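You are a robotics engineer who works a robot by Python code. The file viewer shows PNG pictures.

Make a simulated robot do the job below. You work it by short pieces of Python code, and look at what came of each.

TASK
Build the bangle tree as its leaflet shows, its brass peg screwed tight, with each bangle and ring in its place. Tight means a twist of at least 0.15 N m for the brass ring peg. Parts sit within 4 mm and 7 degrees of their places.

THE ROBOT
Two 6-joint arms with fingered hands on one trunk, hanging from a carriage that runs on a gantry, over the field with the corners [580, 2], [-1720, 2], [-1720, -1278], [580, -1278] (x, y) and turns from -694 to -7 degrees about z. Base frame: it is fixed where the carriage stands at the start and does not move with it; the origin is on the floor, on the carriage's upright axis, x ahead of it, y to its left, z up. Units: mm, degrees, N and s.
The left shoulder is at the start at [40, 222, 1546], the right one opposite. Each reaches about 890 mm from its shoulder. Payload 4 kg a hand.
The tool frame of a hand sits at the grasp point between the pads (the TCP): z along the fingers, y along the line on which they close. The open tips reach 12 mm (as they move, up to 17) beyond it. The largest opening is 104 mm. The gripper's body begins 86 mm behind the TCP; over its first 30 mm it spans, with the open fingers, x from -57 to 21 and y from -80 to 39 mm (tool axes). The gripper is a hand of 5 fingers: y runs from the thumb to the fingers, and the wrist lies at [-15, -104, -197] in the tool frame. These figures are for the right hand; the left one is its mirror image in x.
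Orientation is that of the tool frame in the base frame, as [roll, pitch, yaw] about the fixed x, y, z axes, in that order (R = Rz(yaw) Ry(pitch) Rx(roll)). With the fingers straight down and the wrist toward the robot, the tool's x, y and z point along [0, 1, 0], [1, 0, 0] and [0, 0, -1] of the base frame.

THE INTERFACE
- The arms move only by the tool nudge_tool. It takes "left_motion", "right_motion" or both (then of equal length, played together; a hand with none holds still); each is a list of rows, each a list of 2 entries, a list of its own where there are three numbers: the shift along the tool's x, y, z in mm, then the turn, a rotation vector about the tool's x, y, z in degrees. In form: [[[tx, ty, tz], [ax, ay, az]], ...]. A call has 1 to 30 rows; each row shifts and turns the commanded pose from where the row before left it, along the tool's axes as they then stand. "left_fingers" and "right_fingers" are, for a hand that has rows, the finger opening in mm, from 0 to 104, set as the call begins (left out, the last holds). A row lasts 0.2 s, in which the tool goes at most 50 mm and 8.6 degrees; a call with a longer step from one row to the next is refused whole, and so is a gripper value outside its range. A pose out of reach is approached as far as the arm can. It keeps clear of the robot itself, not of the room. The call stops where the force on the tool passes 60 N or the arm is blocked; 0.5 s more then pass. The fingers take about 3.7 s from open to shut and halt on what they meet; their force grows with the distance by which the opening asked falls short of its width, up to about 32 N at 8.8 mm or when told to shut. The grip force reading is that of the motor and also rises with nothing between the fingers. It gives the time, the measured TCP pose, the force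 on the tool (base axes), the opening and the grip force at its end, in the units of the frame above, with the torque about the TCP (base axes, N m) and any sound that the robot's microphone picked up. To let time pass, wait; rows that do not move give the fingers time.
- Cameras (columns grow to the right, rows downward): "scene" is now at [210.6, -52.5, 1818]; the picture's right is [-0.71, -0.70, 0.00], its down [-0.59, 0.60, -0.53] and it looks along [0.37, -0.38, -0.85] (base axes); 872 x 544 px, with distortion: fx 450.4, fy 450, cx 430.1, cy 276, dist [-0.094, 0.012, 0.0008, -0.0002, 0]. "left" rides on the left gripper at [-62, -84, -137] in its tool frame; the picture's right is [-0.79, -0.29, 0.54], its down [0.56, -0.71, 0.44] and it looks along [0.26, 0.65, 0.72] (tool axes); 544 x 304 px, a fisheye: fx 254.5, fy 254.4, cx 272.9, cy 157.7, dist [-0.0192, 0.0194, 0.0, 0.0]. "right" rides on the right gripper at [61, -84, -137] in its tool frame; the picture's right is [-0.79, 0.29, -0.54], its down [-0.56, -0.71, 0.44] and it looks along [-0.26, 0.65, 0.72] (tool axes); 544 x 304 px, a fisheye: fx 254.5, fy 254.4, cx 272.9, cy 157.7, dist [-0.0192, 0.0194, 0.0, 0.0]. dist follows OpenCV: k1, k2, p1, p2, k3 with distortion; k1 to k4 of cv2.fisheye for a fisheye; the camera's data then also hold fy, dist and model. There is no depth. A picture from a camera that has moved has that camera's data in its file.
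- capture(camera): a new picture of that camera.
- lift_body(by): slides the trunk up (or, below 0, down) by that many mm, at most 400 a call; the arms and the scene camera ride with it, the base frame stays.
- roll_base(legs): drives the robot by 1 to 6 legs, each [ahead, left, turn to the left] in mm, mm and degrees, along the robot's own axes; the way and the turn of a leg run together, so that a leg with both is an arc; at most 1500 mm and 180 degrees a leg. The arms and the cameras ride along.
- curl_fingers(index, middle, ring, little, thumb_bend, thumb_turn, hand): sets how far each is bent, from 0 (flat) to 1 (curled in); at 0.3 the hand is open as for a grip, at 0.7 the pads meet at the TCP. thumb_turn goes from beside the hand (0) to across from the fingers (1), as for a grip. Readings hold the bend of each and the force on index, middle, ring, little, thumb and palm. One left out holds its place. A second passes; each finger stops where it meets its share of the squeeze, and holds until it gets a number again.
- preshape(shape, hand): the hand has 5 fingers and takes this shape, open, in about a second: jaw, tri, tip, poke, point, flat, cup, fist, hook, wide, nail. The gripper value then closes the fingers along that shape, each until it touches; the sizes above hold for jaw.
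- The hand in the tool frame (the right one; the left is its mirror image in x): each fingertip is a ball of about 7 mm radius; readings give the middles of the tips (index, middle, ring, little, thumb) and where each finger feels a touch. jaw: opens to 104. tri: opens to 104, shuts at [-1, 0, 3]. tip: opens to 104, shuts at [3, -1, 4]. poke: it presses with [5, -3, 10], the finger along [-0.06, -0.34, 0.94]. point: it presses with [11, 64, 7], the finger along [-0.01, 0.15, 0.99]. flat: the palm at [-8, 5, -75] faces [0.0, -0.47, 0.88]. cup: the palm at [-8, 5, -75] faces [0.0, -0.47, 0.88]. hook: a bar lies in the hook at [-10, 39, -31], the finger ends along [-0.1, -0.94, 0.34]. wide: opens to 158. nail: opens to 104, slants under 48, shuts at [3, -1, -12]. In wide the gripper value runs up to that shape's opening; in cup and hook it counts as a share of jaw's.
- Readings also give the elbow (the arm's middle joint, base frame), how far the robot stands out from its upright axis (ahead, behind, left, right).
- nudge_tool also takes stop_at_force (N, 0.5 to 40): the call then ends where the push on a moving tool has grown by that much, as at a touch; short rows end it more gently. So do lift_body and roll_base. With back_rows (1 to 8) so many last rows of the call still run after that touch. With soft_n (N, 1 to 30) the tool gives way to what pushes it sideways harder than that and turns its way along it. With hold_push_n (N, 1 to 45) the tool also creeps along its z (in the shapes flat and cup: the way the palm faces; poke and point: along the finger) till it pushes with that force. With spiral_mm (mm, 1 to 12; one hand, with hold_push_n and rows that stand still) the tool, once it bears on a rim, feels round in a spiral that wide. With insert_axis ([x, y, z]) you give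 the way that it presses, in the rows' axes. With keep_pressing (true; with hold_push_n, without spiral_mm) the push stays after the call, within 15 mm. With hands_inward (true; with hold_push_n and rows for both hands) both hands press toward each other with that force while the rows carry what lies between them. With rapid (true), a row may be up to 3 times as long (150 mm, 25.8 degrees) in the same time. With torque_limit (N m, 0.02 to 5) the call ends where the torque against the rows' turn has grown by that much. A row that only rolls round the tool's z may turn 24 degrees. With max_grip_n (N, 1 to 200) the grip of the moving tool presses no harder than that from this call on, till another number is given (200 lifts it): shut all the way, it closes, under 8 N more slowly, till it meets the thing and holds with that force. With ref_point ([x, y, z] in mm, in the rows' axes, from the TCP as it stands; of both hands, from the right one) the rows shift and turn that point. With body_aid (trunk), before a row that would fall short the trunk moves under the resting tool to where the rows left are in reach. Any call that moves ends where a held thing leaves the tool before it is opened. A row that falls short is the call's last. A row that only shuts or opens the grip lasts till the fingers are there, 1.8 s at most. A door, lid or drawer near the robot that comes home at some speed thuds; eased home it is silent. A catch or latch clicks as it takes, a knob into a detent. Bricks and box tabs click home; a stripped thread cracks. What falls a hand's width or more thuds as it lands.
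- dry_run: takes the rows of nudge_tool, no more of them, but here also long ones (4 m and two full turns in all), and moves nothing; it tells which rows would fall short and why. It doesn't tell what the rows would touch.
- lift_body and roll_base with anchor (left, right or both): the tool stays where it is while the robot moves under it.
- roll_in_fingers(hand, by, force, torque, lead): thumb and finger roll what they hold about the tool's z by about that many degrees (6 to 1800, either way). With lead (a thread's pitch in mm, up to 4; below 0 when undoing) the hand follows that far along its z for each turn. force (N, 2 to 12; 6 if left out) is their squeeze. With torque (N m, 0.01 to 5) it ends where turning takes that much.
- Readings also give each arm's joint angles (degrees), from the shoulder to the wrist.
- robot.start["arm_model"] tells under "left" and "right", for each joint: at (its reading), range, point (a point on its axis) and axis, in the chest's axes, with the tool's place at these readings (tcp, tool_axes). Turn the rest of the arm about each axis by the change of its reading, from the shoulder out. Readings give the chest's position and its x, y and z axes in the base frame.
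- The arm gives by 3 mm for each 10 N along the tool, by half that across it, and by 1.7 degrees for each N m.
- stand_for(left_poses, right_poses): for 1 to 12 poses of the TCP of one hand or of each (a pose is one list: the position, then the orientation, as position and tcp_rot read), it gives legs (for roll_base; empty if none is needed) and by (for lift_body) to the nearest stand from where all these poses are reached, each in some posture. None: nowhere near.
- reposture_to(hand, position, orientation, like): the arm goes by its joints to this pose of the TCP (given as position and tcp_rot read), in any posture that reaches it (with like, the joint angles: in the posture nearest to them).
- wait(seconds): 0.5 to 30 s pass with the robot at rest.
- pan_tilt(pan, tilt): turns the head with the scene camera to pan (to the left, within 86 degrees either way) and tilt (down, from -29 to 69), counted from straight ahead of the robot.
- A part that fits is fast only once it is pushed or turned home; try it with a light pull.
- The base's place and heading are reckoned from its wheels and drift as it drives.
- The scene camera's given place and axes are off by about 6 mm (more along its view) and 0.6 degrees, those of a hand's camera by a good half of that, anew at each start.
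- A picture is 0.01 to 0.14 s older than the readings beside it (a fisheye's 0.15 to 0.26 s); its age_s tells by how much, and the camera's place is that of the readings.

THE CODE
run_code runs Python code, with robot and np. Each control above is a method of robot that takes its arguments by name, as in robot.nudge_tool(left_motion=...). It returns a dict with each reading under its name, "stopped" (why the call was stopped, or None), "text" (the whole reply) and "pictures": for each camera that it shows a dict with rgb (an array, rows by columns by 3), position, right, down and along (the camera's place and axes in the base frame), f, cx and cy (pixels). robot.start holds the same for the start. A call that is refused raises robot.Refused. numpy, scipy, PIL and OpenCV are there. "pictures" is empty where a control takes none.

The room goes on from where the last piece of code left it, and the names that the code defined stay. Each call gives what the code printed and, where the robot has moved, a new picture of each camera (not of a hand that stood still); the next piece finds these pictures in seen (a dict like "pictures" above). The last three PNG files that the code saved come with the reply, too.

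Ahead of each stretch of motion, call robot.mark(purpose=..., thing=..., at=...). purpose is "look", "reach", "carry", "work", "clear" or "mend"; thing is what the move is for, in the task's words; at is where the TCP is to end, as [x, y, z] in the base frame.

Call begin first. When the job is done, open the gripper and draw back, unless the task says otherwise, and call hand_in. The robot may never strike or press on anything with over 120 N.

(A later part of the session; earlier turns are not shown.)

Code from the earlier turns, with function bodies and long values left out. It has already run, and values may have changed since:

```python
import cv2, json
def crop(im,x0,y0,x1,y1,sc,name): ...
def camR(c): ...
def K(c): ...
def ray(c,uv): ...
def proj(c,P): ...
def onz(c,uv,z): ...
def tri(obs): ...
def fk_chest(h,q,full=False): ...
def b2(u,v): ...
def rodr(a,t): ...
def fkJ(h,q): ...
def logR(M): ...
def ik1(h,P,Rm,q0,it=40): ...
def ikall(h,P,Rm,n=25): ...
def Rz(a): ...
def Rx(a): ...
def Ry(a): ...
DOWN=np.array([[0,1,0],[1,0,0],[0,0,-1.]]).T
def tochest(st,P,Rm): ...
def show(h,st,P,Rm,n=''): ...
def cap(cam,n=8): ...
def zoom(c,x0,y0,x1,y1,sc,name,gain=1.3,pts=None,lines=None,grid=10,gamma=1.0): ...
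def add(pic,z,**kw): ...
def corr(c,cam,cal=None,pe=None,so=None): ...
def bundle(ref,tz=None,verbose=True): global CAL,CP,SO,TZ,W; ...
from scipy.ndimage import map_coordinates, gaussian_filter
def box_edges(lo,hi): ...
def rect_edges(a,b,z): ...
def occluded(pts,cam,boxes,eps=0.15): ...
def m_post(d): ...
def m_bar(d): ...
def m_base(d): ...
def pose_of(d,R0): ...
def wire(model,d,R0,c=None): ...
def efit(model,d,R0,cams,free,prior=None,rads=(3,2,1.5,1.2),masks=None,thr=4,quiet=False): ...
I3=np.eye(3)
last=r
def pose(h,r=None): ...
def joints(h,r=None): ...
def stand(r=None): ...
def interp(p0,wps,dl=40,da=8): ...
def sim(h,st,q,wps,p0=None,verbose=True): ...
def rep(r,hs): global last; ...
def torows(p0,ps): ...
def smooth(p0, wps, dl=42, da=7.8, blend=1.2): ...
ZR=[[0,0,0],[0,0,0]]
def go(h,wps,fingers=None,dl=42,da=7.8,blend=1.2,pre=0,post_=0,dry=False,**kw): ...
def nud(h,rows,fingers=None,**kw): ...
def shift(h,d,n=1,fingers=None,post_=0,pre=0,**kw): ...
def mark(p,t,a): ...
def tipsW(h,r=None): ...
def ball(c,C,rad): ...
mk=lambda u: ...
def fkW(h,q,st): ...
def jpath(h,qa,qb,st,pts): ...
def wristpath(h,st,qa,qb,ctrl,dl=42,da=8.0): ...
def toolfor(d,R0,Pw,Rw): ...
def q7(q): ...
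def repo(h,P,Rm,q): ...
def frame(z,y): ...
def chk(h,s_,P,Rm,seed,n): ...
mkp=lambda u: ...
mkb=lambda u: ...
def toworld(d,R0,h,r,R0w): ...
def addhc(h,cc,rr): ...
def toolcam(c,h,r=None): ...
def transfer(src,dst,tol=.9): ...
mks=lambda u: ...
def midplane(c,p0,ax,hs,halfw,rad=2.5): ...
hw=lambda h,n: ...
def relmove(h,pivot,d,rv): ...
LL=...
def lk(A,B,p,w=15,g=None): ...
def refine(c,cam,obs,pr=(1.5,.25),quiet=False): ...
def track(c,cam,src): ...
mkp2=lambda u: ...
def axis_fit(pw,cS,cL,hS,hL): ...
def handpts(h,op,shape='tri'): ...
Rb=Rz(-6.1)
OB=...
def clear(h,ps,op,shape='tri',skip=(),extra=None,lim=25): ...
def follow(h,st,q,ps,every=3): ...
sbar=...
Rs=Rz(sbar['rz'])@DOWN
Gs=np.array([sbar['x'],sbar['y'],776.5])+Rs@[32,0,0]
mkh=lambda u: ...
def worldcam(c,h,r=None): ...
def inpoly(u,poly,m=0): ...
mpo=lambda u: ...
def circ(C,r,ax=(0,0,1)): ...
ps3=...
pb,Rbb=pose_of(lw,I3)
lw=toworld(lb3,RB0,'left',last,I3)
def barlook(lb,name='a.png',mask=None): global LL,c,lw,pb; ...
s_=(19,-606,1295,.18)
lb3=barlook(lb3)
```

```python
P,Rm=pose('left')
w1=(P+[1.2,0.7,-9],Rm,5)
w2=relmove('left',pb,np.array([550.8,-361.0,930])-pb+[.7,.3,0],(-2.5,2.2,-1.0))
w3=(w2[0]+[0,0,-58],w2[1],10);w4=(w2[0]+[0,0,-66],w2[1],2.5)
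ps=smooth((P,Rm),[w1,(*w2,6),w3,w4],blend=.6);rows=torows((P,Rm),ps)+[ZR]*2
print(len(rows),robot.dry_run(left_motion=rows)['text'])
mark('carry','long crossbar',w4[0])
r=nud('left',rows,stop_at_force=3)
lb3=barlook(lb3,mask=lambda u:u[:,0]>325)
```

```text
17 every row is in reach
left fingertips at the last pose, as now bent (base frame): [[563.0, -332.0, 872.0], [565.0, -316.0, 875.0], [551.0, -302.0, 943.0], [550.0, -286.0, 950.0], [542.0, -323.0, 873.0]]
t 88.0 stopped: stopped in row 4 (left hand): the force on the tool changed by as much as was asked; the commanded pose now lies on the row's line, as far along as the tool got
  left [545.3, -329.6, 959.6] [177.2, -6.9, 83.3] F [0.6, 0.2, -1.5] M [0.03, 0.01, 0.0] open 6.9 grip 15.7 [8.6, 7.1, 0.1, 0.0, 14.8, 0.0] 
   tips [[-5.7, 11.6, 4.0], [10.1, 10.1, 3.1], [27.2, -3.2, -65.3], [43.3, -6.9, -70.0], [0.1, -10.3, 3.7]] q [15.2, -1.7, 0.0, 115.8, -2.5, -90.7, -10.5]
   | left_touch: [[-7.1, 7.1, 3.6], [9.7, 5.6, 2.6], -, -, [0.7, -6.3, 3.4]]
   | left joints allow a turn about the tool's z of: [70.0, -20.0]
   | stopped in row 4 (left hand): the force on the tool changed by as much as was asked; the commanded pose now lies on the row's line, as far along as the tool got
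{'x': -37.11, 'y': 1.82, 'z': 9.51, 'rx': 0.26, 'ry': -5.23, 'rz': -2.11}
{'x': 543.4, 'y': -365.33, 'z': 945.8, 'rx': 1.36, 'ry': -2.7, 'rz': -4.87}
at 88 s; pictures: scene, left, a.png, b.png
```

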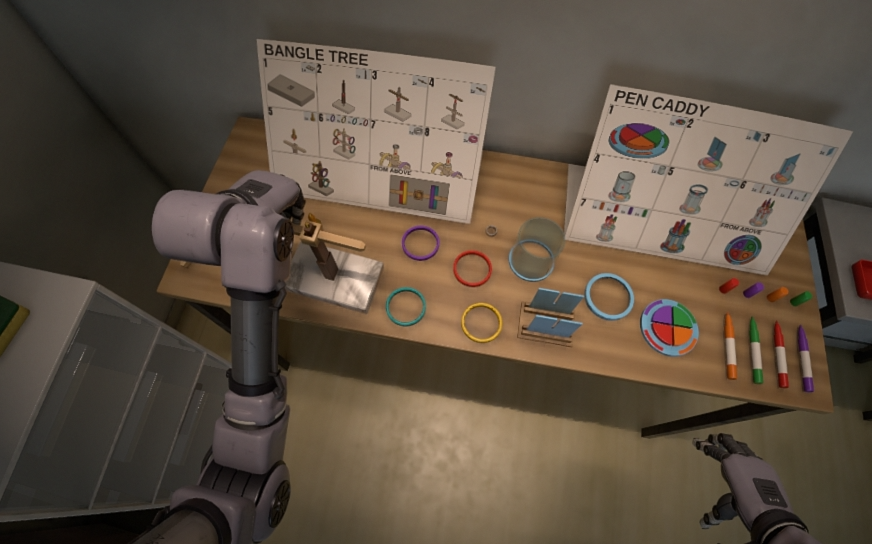

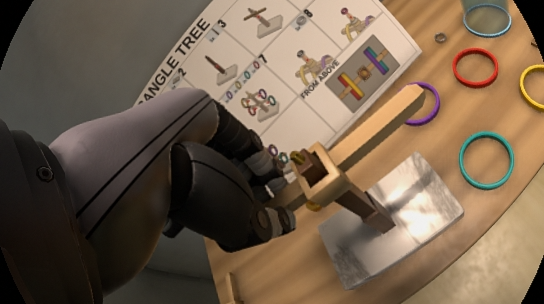

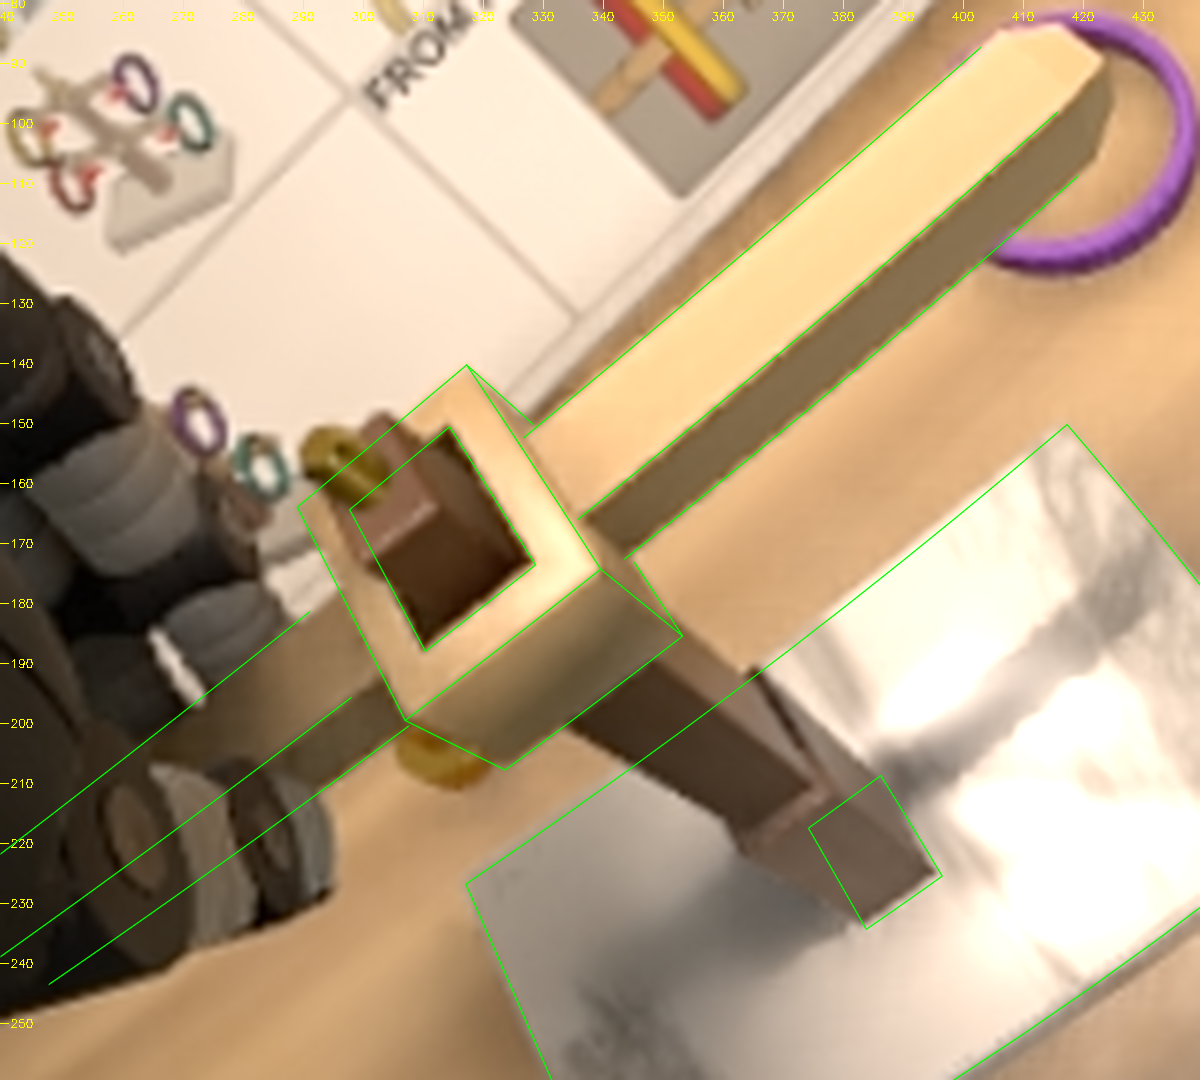

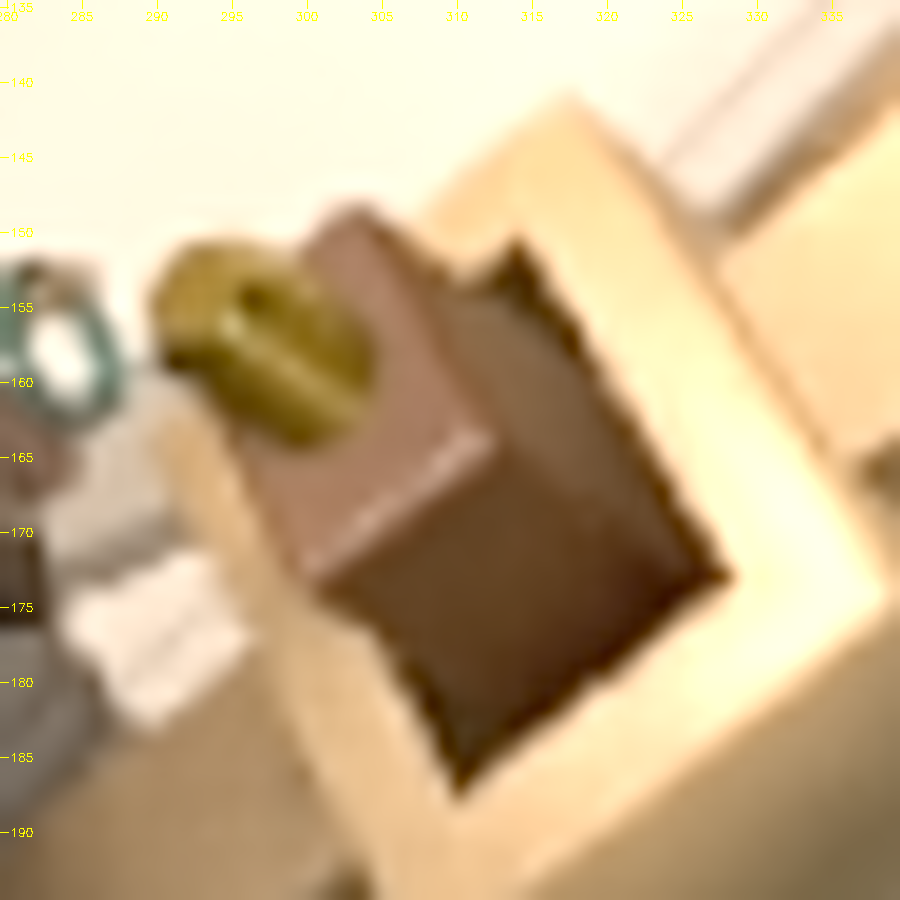

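```python
P,Rm=pose('left')
w2=relmove('left',pb,np.array([550.8,-361.0,941])-pb,(-2.0,2.5,-1.0))
w3=(w2[0]+[0,0,-70],w2[1],10);w4=(w2[0]+[0,0,-77],w2[1],2.5)
ps=smooth((P,Rm),[(*w2,6),w3,w4],blend=.6);rows=torows((P,Rm),ps)+[ZR]*2
mark('carry','long crossbar',w4[0])
r=nud('left',rows,stop_at_force=3.5)
lb3=barlook(lb3,mask=lambda u:u[:,0]>330)
S26=cap('scene');zoom(S26,270,190,400,320,8,'b.png')
```

```text
t 89.3 stopped: stopped in row 3 (left hand): the force on the tool changed by as much as was asked; the commanded pose now lies on the row's line, as far along as the tool got
  left [550.7, -327.6, 956.1] [179.1, -5.0, 82.2] F [-0.4, 0.2, -0.6] M [-0.01, 0.0, 0.02] open 6.4 grip 16.2 [8.4, 6.8, 0.1, 0.1, 15.4, 0.0] 
   tips [[-5.7, 11.6, 4.0], [10.0, 11.8, 4.0], [27.2, -3.2, -65.3], [43.3, -6.9, -70.0], [0.1, -10.3, 3.7]] q [17.0, 1.1, 0.0, 113.6, 2.1, -92.5, -8.8]
   | left_touch: [[-7.6, 6.9, 4.2], [10.1, 5.9, 4.1], -, -, [-0.2, -5.6, 2.9]]
   | left joints allow a turn about the tool's z of: [70.0, -30.0]
   | stopped in row 3 (left hand): the force on the tool changed by as much as was asked; the commanded pose now lies on the row's line, as far along as the tool got
{'x': -37.39, 'y': 1.55, 'z': 8.21, 'rx': 0.67, 'ry': -7.23, 'rz': -1.89}
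{'x': 547.4, 'y': -364.03, 'z': 944.68, 'rx': -2.24, 'ry': 0.08, 'rz': -5.98}
at 89 s; pictures: scene, left, a.png, b.png
```

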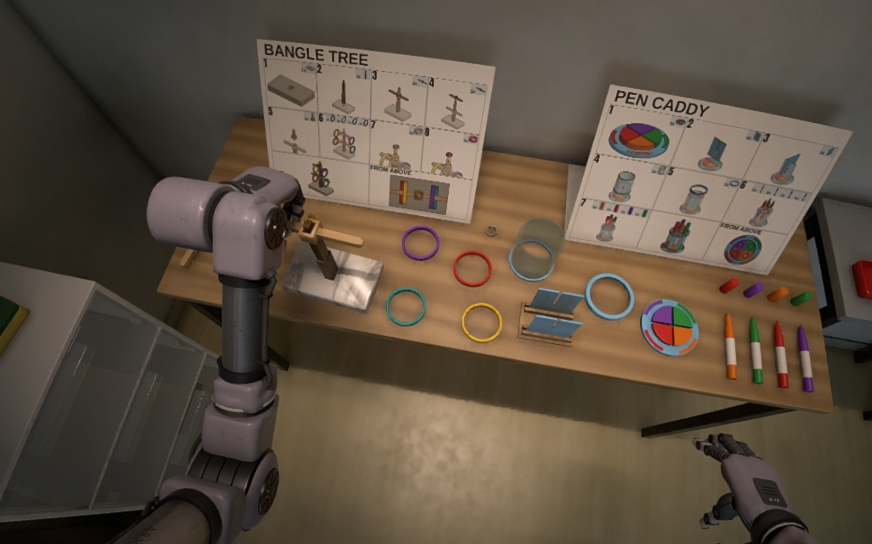

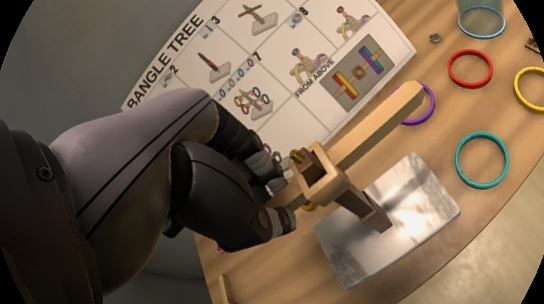

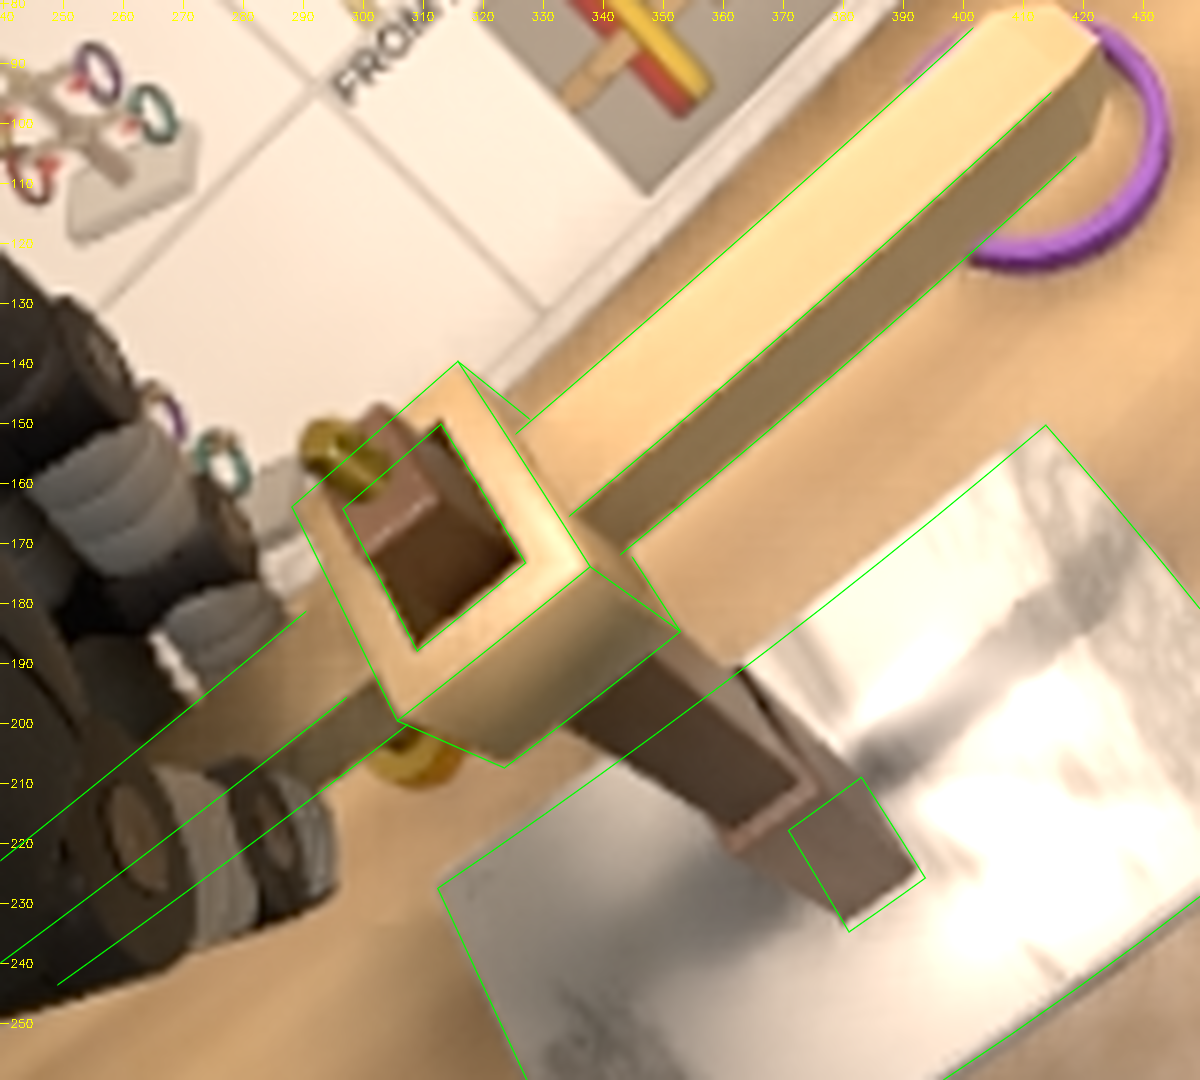

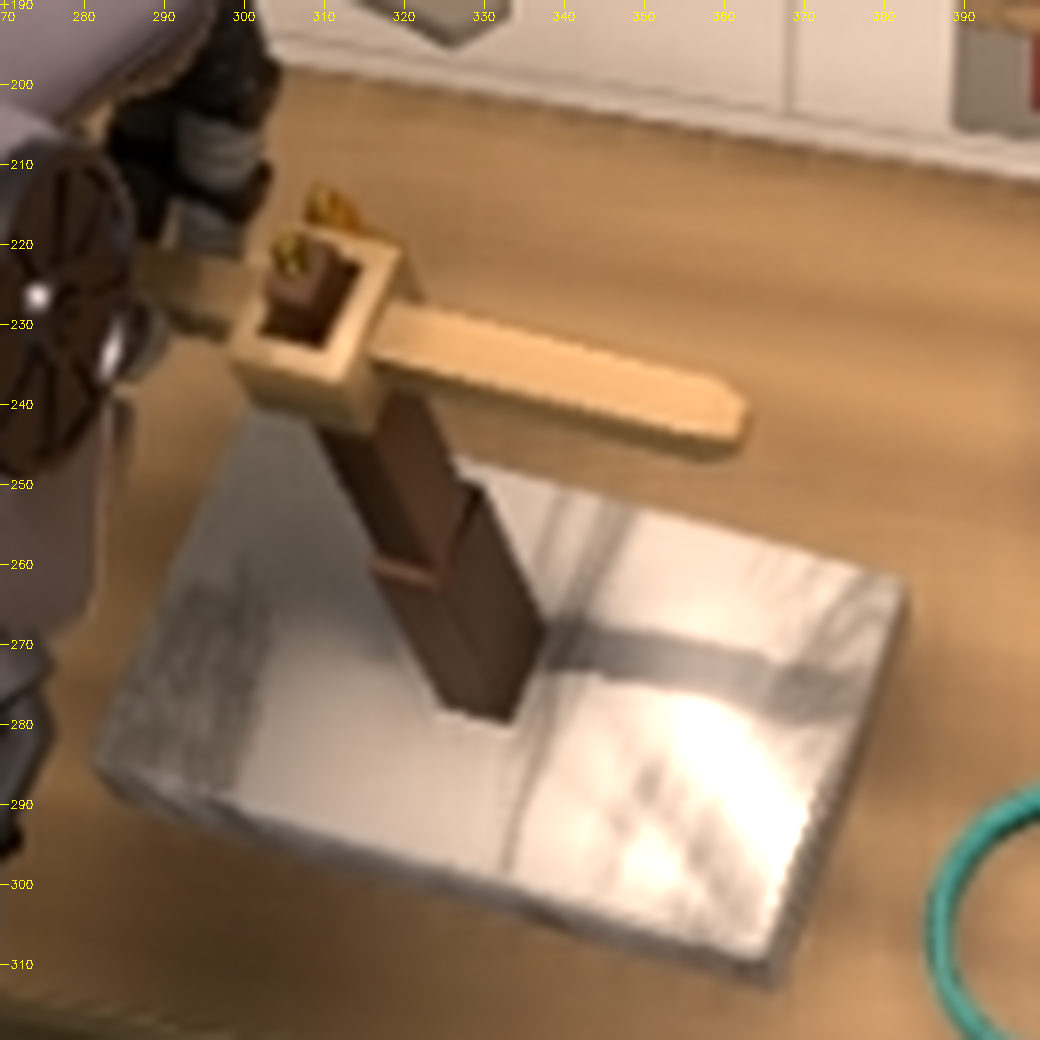

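```python
P,Rm=pose('left')
w2=relmove('left',pb+[0,0,6],(2.5,2.5,0),(2.0,-0.2,0))
w3=(w2[0]+[0.5,0.5,-14],w2[1],4);w4=(w2[0]+[0.5,0.5,-50],w2[1],10)
ps=smooth((P,Rm),[(*w2,4),w3,w4],blend=.3);rows=torows((P,Rm),ps)+[ZR]*2
mark('carry','long crossbar',w4[0])
r=nud('left',rows,stop_at_force=3.5)
lb3=barlook(lb3,mask=lambda u:u[:,0]>330)
zoom(LL,130,40,400,260,5,'b.png',gain=1.4,gamma=.7)
```

```text
t 92.3 stopped: None
  left [553.5, -324.7, 905.9] [179.3, -6.7, 82.3] F [-0.1, 0.7, -0.6] M [0.0, -0.01, 0.0] open 6.4 grip 16.1 [8.5, 6.8, 0.1, 0.0, 15.2, 0.0] 
   tips [[-5.7, 11.6, 4.0], [10.0, 11.8, 4.0], [27.2, -3.2, -65.3], [43.3, -6.9, -70.0], [0.1, -10.3, 3.7]] q [13.3, 0.2, 0.0, 108.1, -0.2, -83.2, -10.3]
   | left_mean force: [0.36, -0.35, -0.14]
   | left_touch: [[-7.1, 6.8, 4.1], [10.5, 6.1, 4.3], -, -, [0.2, -6.6, 2.8]]
   | right_mean force: [0.14, -0.28, -0.11]
   | left joints allow a turn about the tool's z of: [80.0, -30.0]
{'x': -37.58, 'y': 1.75, 'z': 8.63, 'rx': 0.79, 'ry': -7.59, 'rz': -1.81}
{'x': 550.47, 'y': -360.94, 'z': 892.97, 'rx': -0.87, 'ry': 0.22, 'rz': -5.93}
at 92 s; pictures: scene, left, a.png, b.png
```

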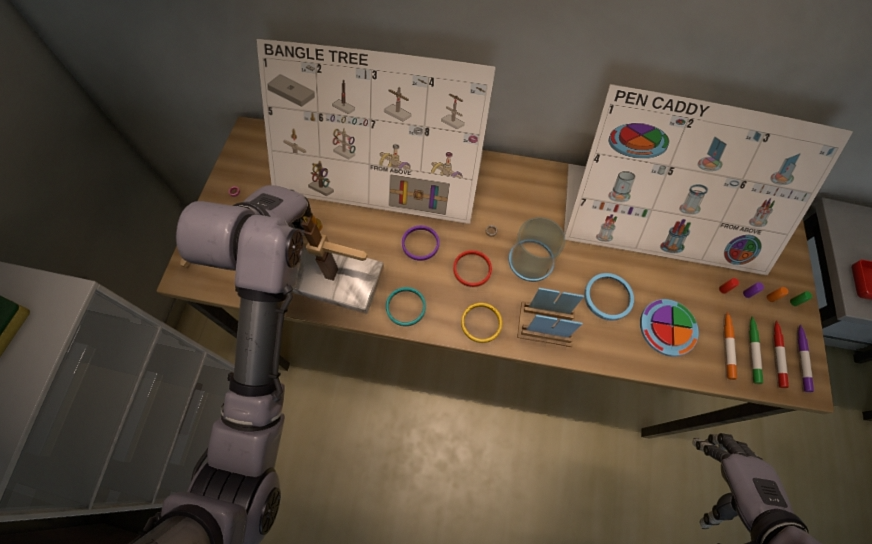

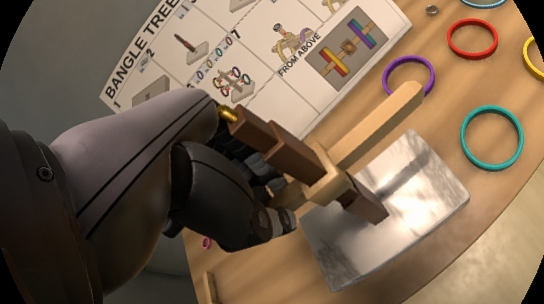

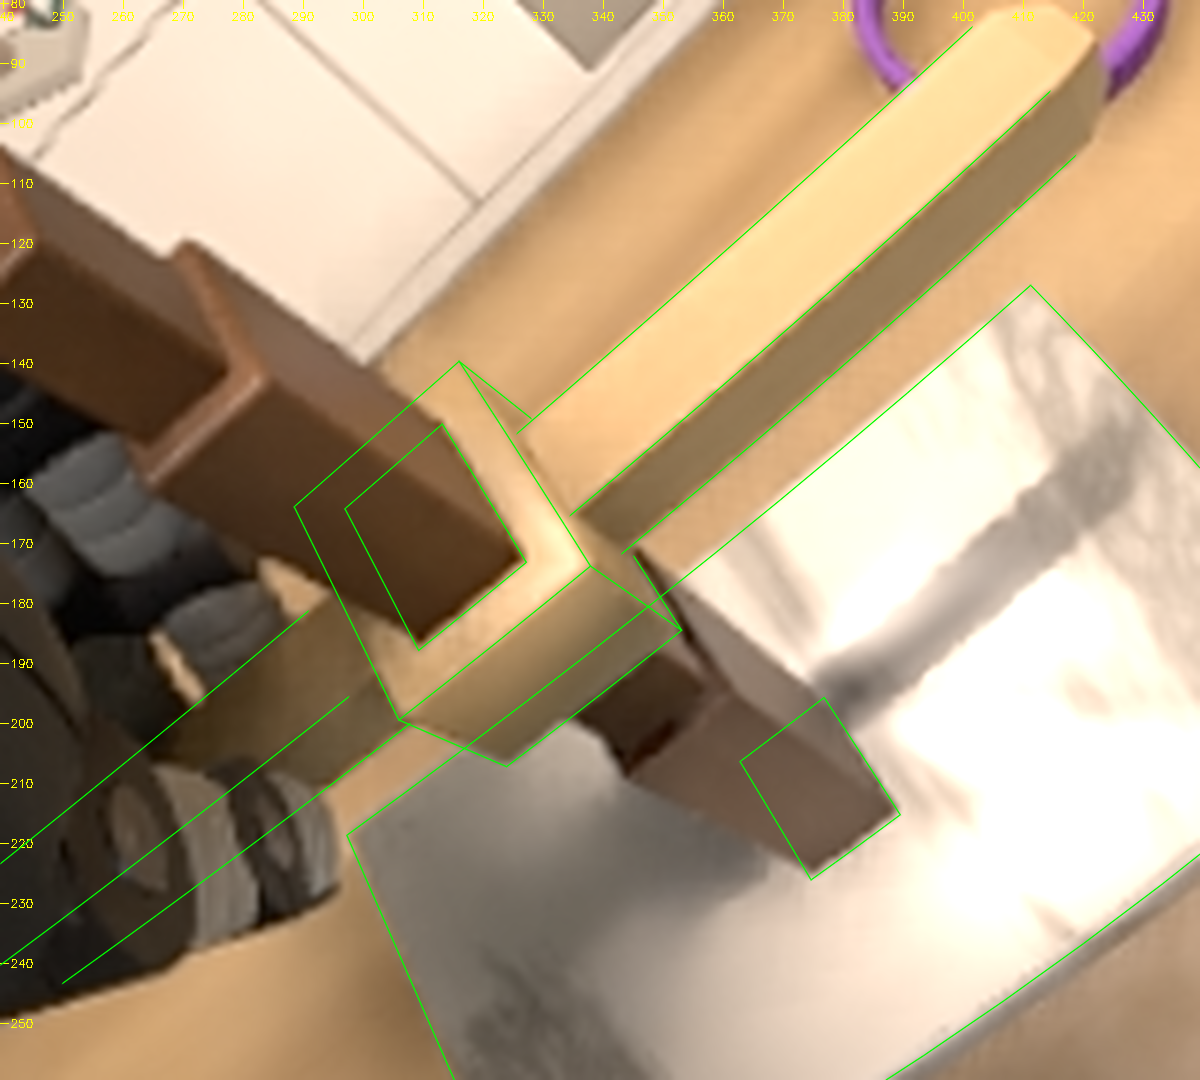

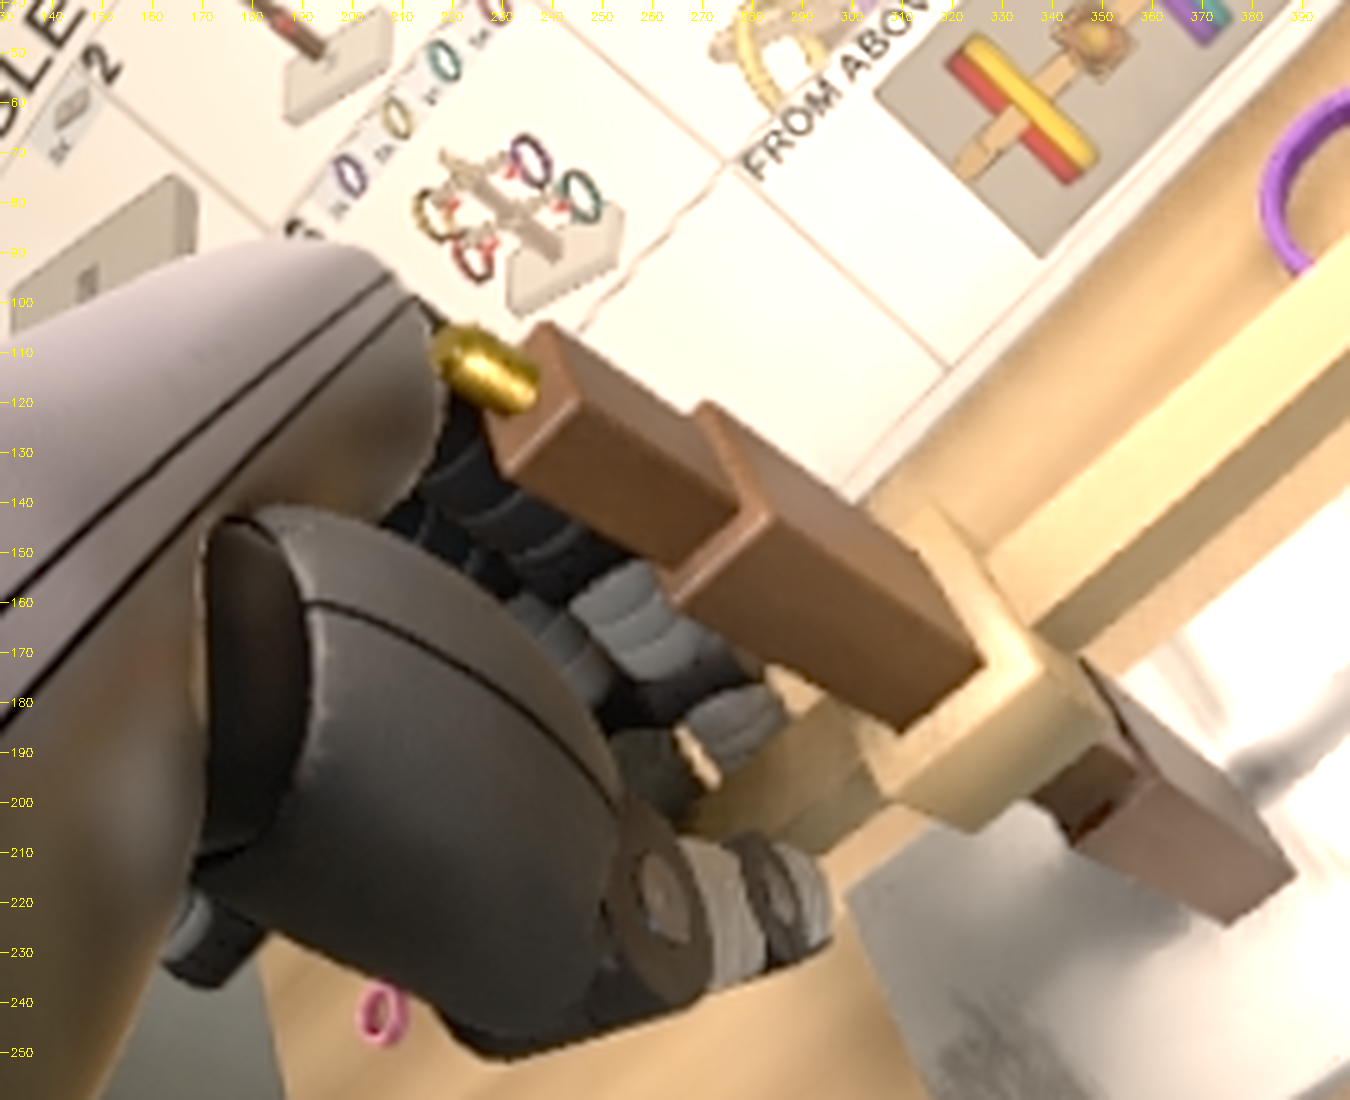

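```python
L27=LL;rL27=last
P,Rm=pose('left')
ps=[(P-[0,0,d],Rm) for d in (5,10,15,20,23,25,27,29,31)]
mark('carry','long crossbar',P-[0,0,27])
r=nud('left',torows((P,Rm),ps)+[ZR]*2,stop_at_force=3.5)
lb3=barlook(lb3,mask=lambda u:u[:,0]>330)
zoom(LL,130,40,400,260,5,'b.png',gain=1.4,gamma=.7)
```

```text
t 94.8 stopped: stopped in row 10 (left hand): the force on the tool changed by as much as was asked; the commanded pose now lies on the row's line, as far along as the tool got
  left [555.1, -325.3, 879.1] [179.3, -6.7, 82.3] F [0.3, 0.3, 0.8] M [-0.05, -0.02, 0.02] open 5.9 grip 15.3 [9.4, 6.6, 0.0, 0.0, 15.6, 0.3] 
   tips [[-5.7, 11.6, 4.0], [10.0, 11.8, 4.0], [27.2, -3.2, -65.3], [43.3, -6.9, -70.0], [0.1, -10.3, 3.7]] q [11.6, 0.3, 0.0, 104.8, -0.1, -78.3, -10.3]
   | left_touch: [[-6.6, 5.3, 4.2], [10.4, 6.3, 3.8], -, -, [1.4, -6.0, 3.4]]
   | left joints allow a turn about the tool's z of: [90.0, -40.0]
   | stopped in row 10 (left hand): the force on the tool changed by as much as was asked; the commanded pose now lies on the row's line, as far along as the tool got
{'x': -37.43, 'y': 1.45, 'z': 7.34, 'rx': 0.97, 'ry': -8.67, 'rz': -1.99}
{'x': 551.76, 'y': -361.5, 'z': 867.46, 'rx': -1.91, 'ry': 0.53, 'rz': -5.75}
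at 95 s; pictures: scene, left, a.png, b.png
```

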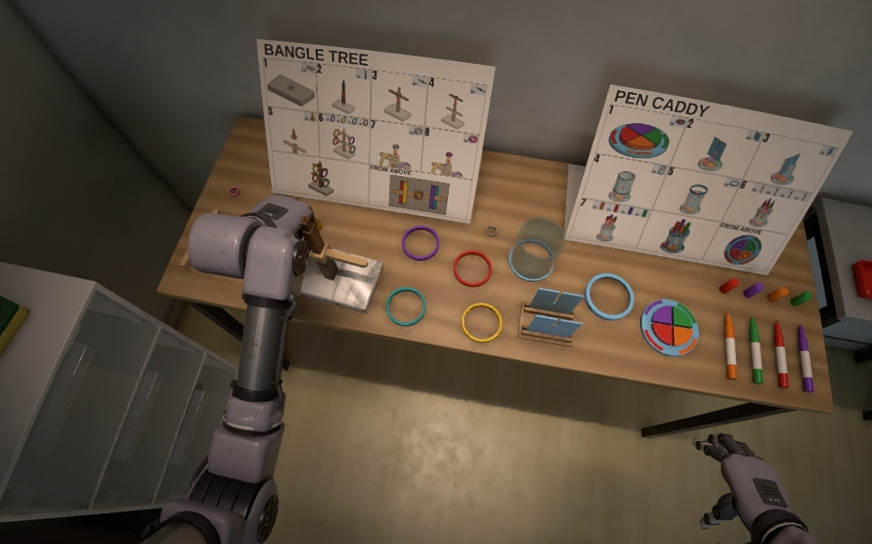

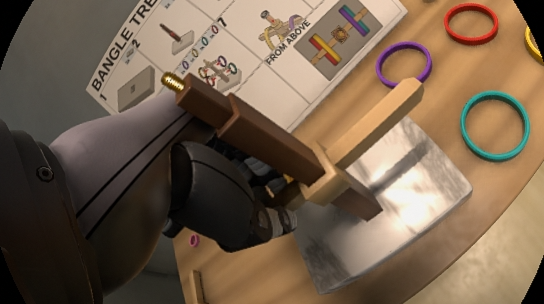

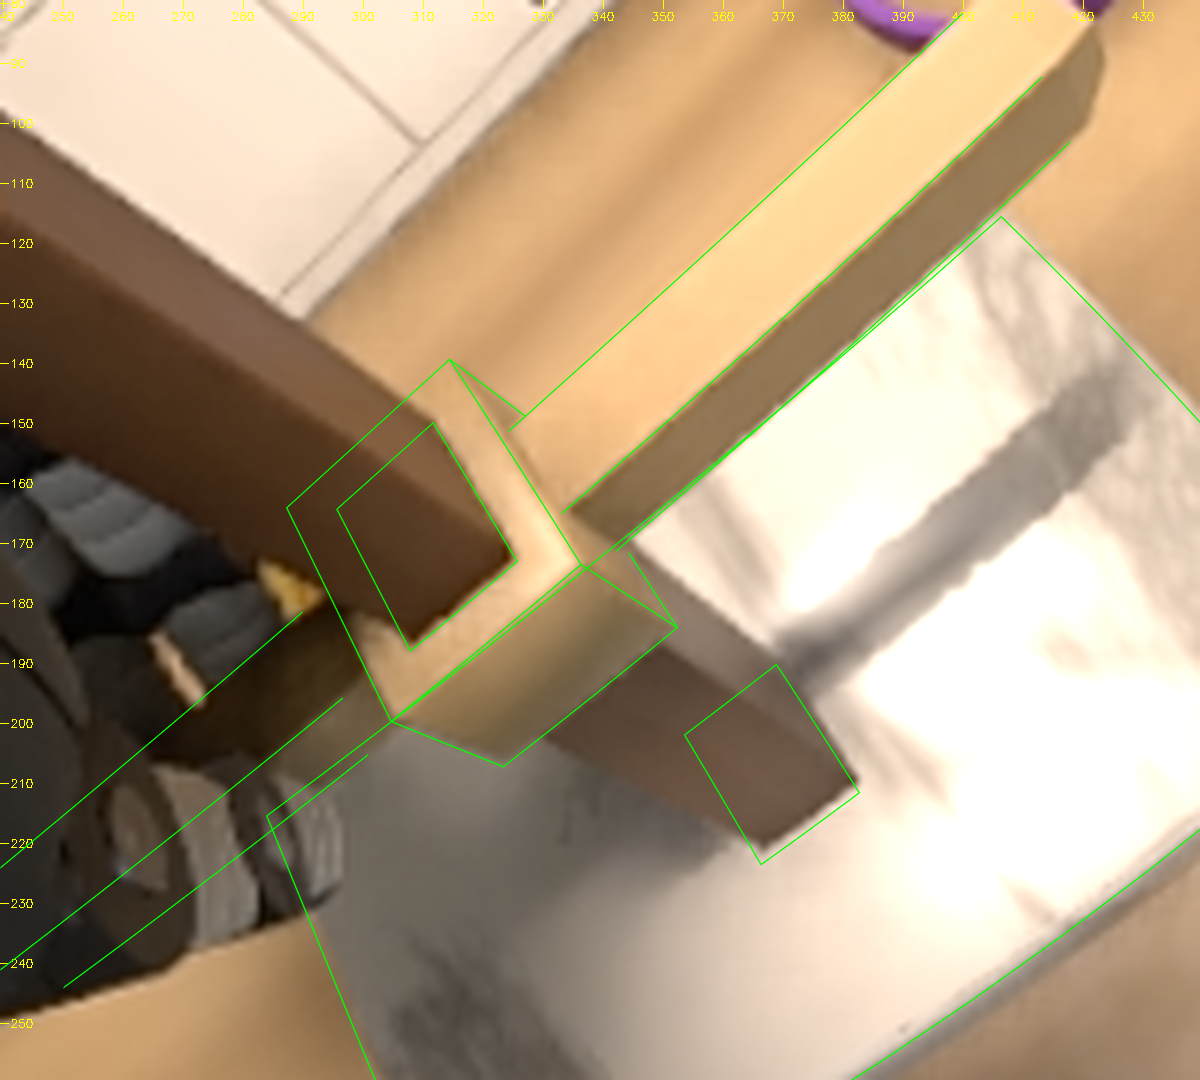

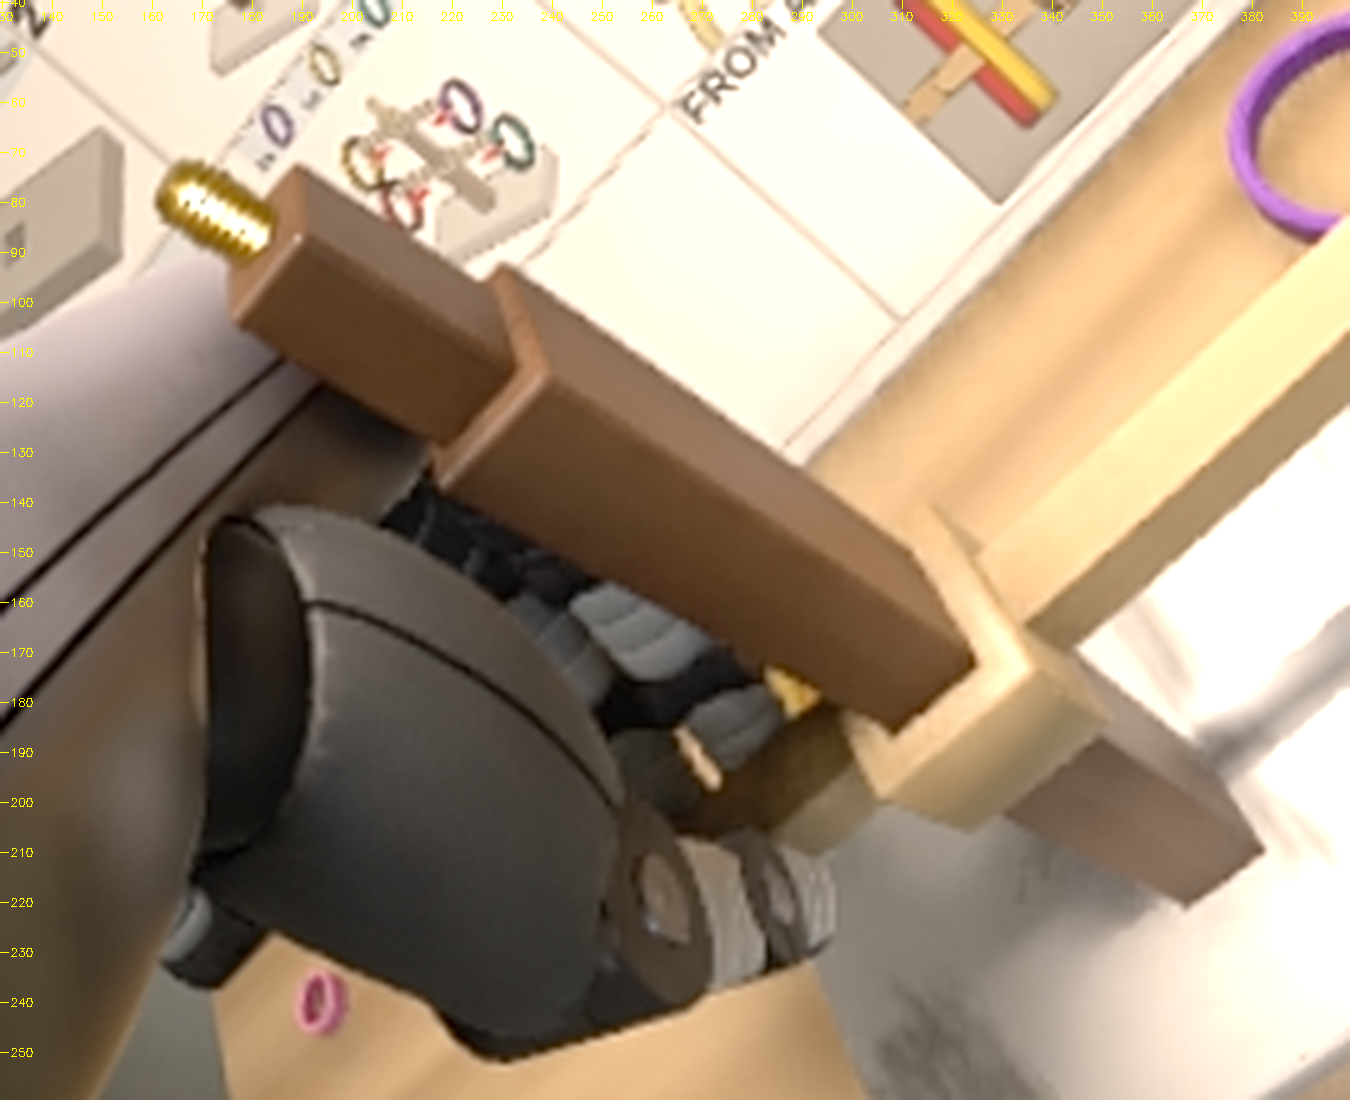

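```python
L28=LL;rL28=last;c=worldcam(L28,'left')
hull=cv2.convexHull(np.float32(proj(c,np.concatenate([e for e in m_bar(lw)[0][:12]])@pose_of(lw,I3)[1].T+pb)))[:,0]
pf=efit(m_post,dict(ps3,x=551.3,y=-361.3,z=766.8,rx=0,ry=0,a2=19,b2=13.4,a3=13,b3=9.4,h2=190,h3=212),I3,[c],['x','y','z','rx','ry','rz','a2','b2','a3','b3','h3'],rads=(6,5,4,3,2,1.5),masks=[lambda u:~inpoly(u,hull,-2)&(u[:,0]<375)],prior=dict(z=1,x=1,y=1))
p0,Rw=pose_of(pf,I3)
zoom(c,150,60,260,150,12,'a.png',gain=1.1,lines=wire(m_post,pf,I3,c)+[circ(p0+Rw[:,2]*(pf['h3']+h),2.8) for h in (0,9)])
hs=np.arange(0,10,.1);v=c['position']-(p0+Rw[:,2]*216);v[2]=0;v/=np.linalg.norm(v)
uv=proj(c,p0+np.outer(pf['h3']+hs,Rw[:,2])+Rz(-35)@v*2.8);print(np.round(map_coordinates(c['rgbf'].mean(2),[uv[:,1],uv[:,0]],order=3)).astype(int).tolist())
OB['lbar']=((550.6,-360.8,877.5),Rb,(6,84,6));OB['lhub']=((550.6,-360.8,877.5),Rb,(15,12,11))
Gs=np.array([sbar['x'],sbar['y'],777.5])+Rs@[3,0,0]
P,Rm=pose('left');wps=[(P+Rb@[0,25,22],Rm,25),((565,-200,890),Rz(40)@Rb@DOWN),(Gs+[0,0,38],Rs)]
ps=smooth((P,Rm),wps);q,ok=follow('left',stand(),joints('left'),ps);clear('left',ps,30);chk('left',stand(),Gs,Rs,q,'Gs');go('left',wps+[(Gs,Rs)],dry=True)
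```

```text
{'x': 551.8, 'y': -362.34, 'z': 768.56, 'rx': -0.09, 'ry': -1.02, 'rz': -4.53, 'a2': 18.87, 'b2': 13.07, 'a3': 12.53, 'b3': 9.22, 'h3': 211.18} n [377] mad 0.12
[69, 69, 67, 65, 61, 57, 52, 49, 48, 49, 51, 52, 52, 49, 46, 43, 42, 43, 45, 47, 49, 48, 47, 45, 43, 41, 41, 41, 43, 44, 45, 46, 45, 44, 42, 42, 43, 45, 47, 49, 49, 48, 46, 43, 41, 41, 42, 44, 47, 48, 49, 49, 48, 48, 49, 50, 53, 55, 56, 55, 53, 50, 48, 47, 49, 53, 57, 60, 61, 61, 59, 57, 56, 56, 58, 61, 63, 64, 63, 60, 56, 52, 48, 45, 42, 40, 39, 37, 36, 36, 38, 44, 55, 72, 94, 116, 136, 151, 161, 166]
end [ 32.  17.  52. -22. -74.  77.] min [ 12.   2.  52. -22. -81. -10.] max [ 32.  17. 106.   3. -74.  77.] err 0.000 sv 0.29 maxstep 10
clearance 14 rows {'post': (-1.9, 0, [-11.0, 5.0, -90.0]), 'lbar': (7.7, 0, [0.0, -22.0, 2.0]), 'lhub': (17.1, 0, [-8.0, 22.0, 4.0]), 'sbar': (22.2, 13, [-8.0, 22.0, 4.0])}
   Gs [ 34.  16.  42. -24. -66.  81.]  det 1.14
15 every row is in reach
left fingertips at the last pose, as now bent (base frame): [[591.0, -58.0, 773.0], [575.0, -55.0, 773.0], [555.0, -67.0, 842.0], [539.0, -67.0, 847.0], [581.0, -78.0, 774.0]]
at 95 s; pictures: scene, a.png
```

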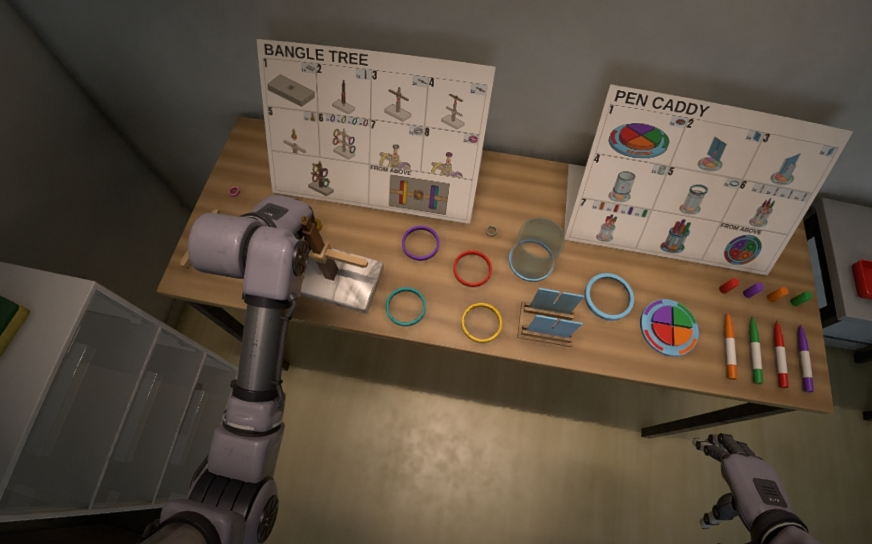

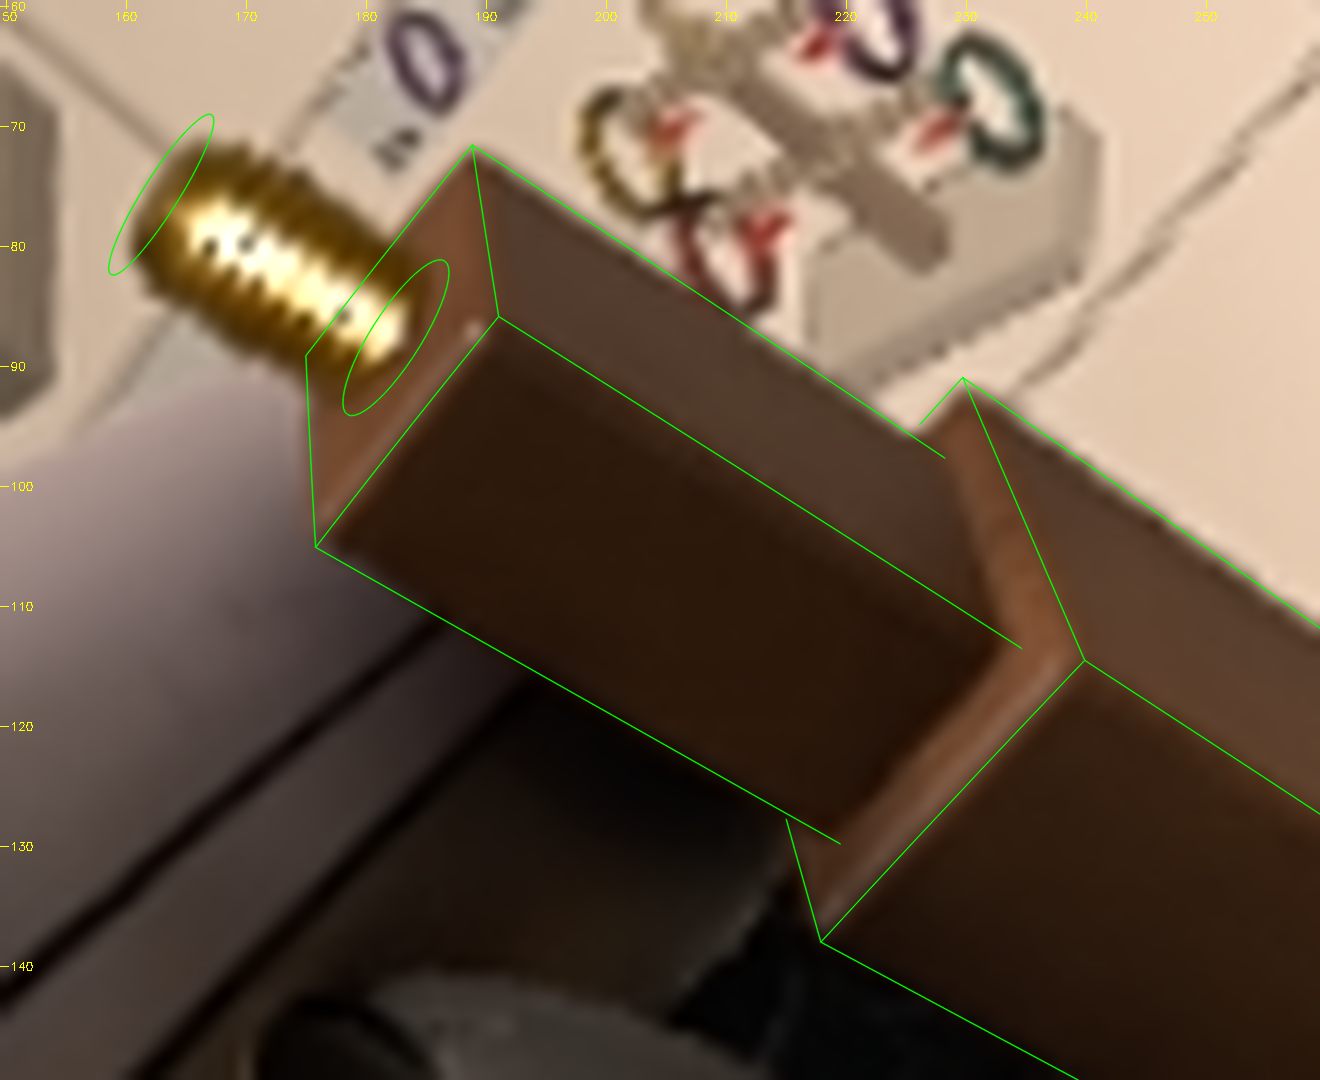

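```python
mark('clear','long crossbar',wps[0][0])
r=nud('left',[ZR],fingers=30)
mark('reach','short crossbar',Gs)
r=go('left',wps)
if not r['stopped']: rep(robot.preshape(shape='tip',hand='left'),['left'])
L29=cap('left');S29=cap('scene');addhc('left',L29,last)
c=worldcam(L29,'left');sb_=efit(m_bar,sbar,I3,[c],['x','y','rz'],rads=(4,3,2,1.5),masks=[lambda u:(u[:,0]>275)&(u[:,1]<250)])
zoom(c,200,60,480,304,5,'a.png',gain=1.3,gamma=.8,grid=20,lines=wire(m_bar,sb_,I3,c))
zoom(S29,270,190,400,320,8,'b.png')
```

```text
t 96.3 stopped: None
  left [554.7, -325.3, 878.7] [179.3, -6.7, 82.3] F [1.0, 0.4, 0.2] M [-0.03, 0.02, -0.02] open 29.2 grip 0.1 [0.0, 0.0, 0.1, 0.0, 0.0, 0.1] 
   tips [[-6.9, 21.6, 4.5], [10.0, 21.9, 3.7], [25.6, -7.6, -55.6], [41.9, -9.3, -63.1], [1.3, -23.2, 3.0]] q [11.6, 0.2, 0.0, 104.8, -0.1, -78.2, -10.3]
   | left_mean force: [0.25, 0.09, 0.45]
   | right_mean force: [0.15, 0.13, -0.02]
   | left joints allow a turn about the tool's z of: [90.0, -40.0]
t 99.5 stopped: None
  left [583.5, -67.6, 815.7] [-179.8, 0.1, 170.6] F [0.0, -0.3, 0.2] M [0.01, 0.01, 0.01] open 29.3 grip 0.2 [0.0, 0.0, 0.0, 0.0, 0.0, 0.1] 
   tips [[-6.9, 21.6, 4.5], [10.0, 21.9, 3.7], [26.2, -7.1, -55.6], [41.9, -9.7, -61.9], [1.3, -23.2, 3.0]] q [32.1, 16.9, 0.0, 51.5, -21.6, -73.9, 76.7]
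   | left joints allow a turn about the tool's z of: [120.0, -30.0]
t 100.4 stopped: None
  left [583.5, -68.1, 815.9] [180.0, 0.1, 170.3] F [-0.8, -0.1, 0.3] M [0.0, 0.0, 0.01] open 98.6 grip 0.1 [0.0, 0.0, 0.1, 0.1, 0.1, 0.0] 
   tips [[-11.1, 57.5, 3.1], [10.4, -3.3, -44.3], [26.2, -7.1, -55.6], [41.9, -9.7, -61.9], [0.0, -58.1, 2.0]] q [32.0, 16.8, 0.0, 51.7, -21.7, -73.9, 76.6]
{'x': 584.43, 'y': -68.82, 'rz': 80.61} n [269] mad 0.13
at 100 s; pictures: scene, left, a.png, b.png
```

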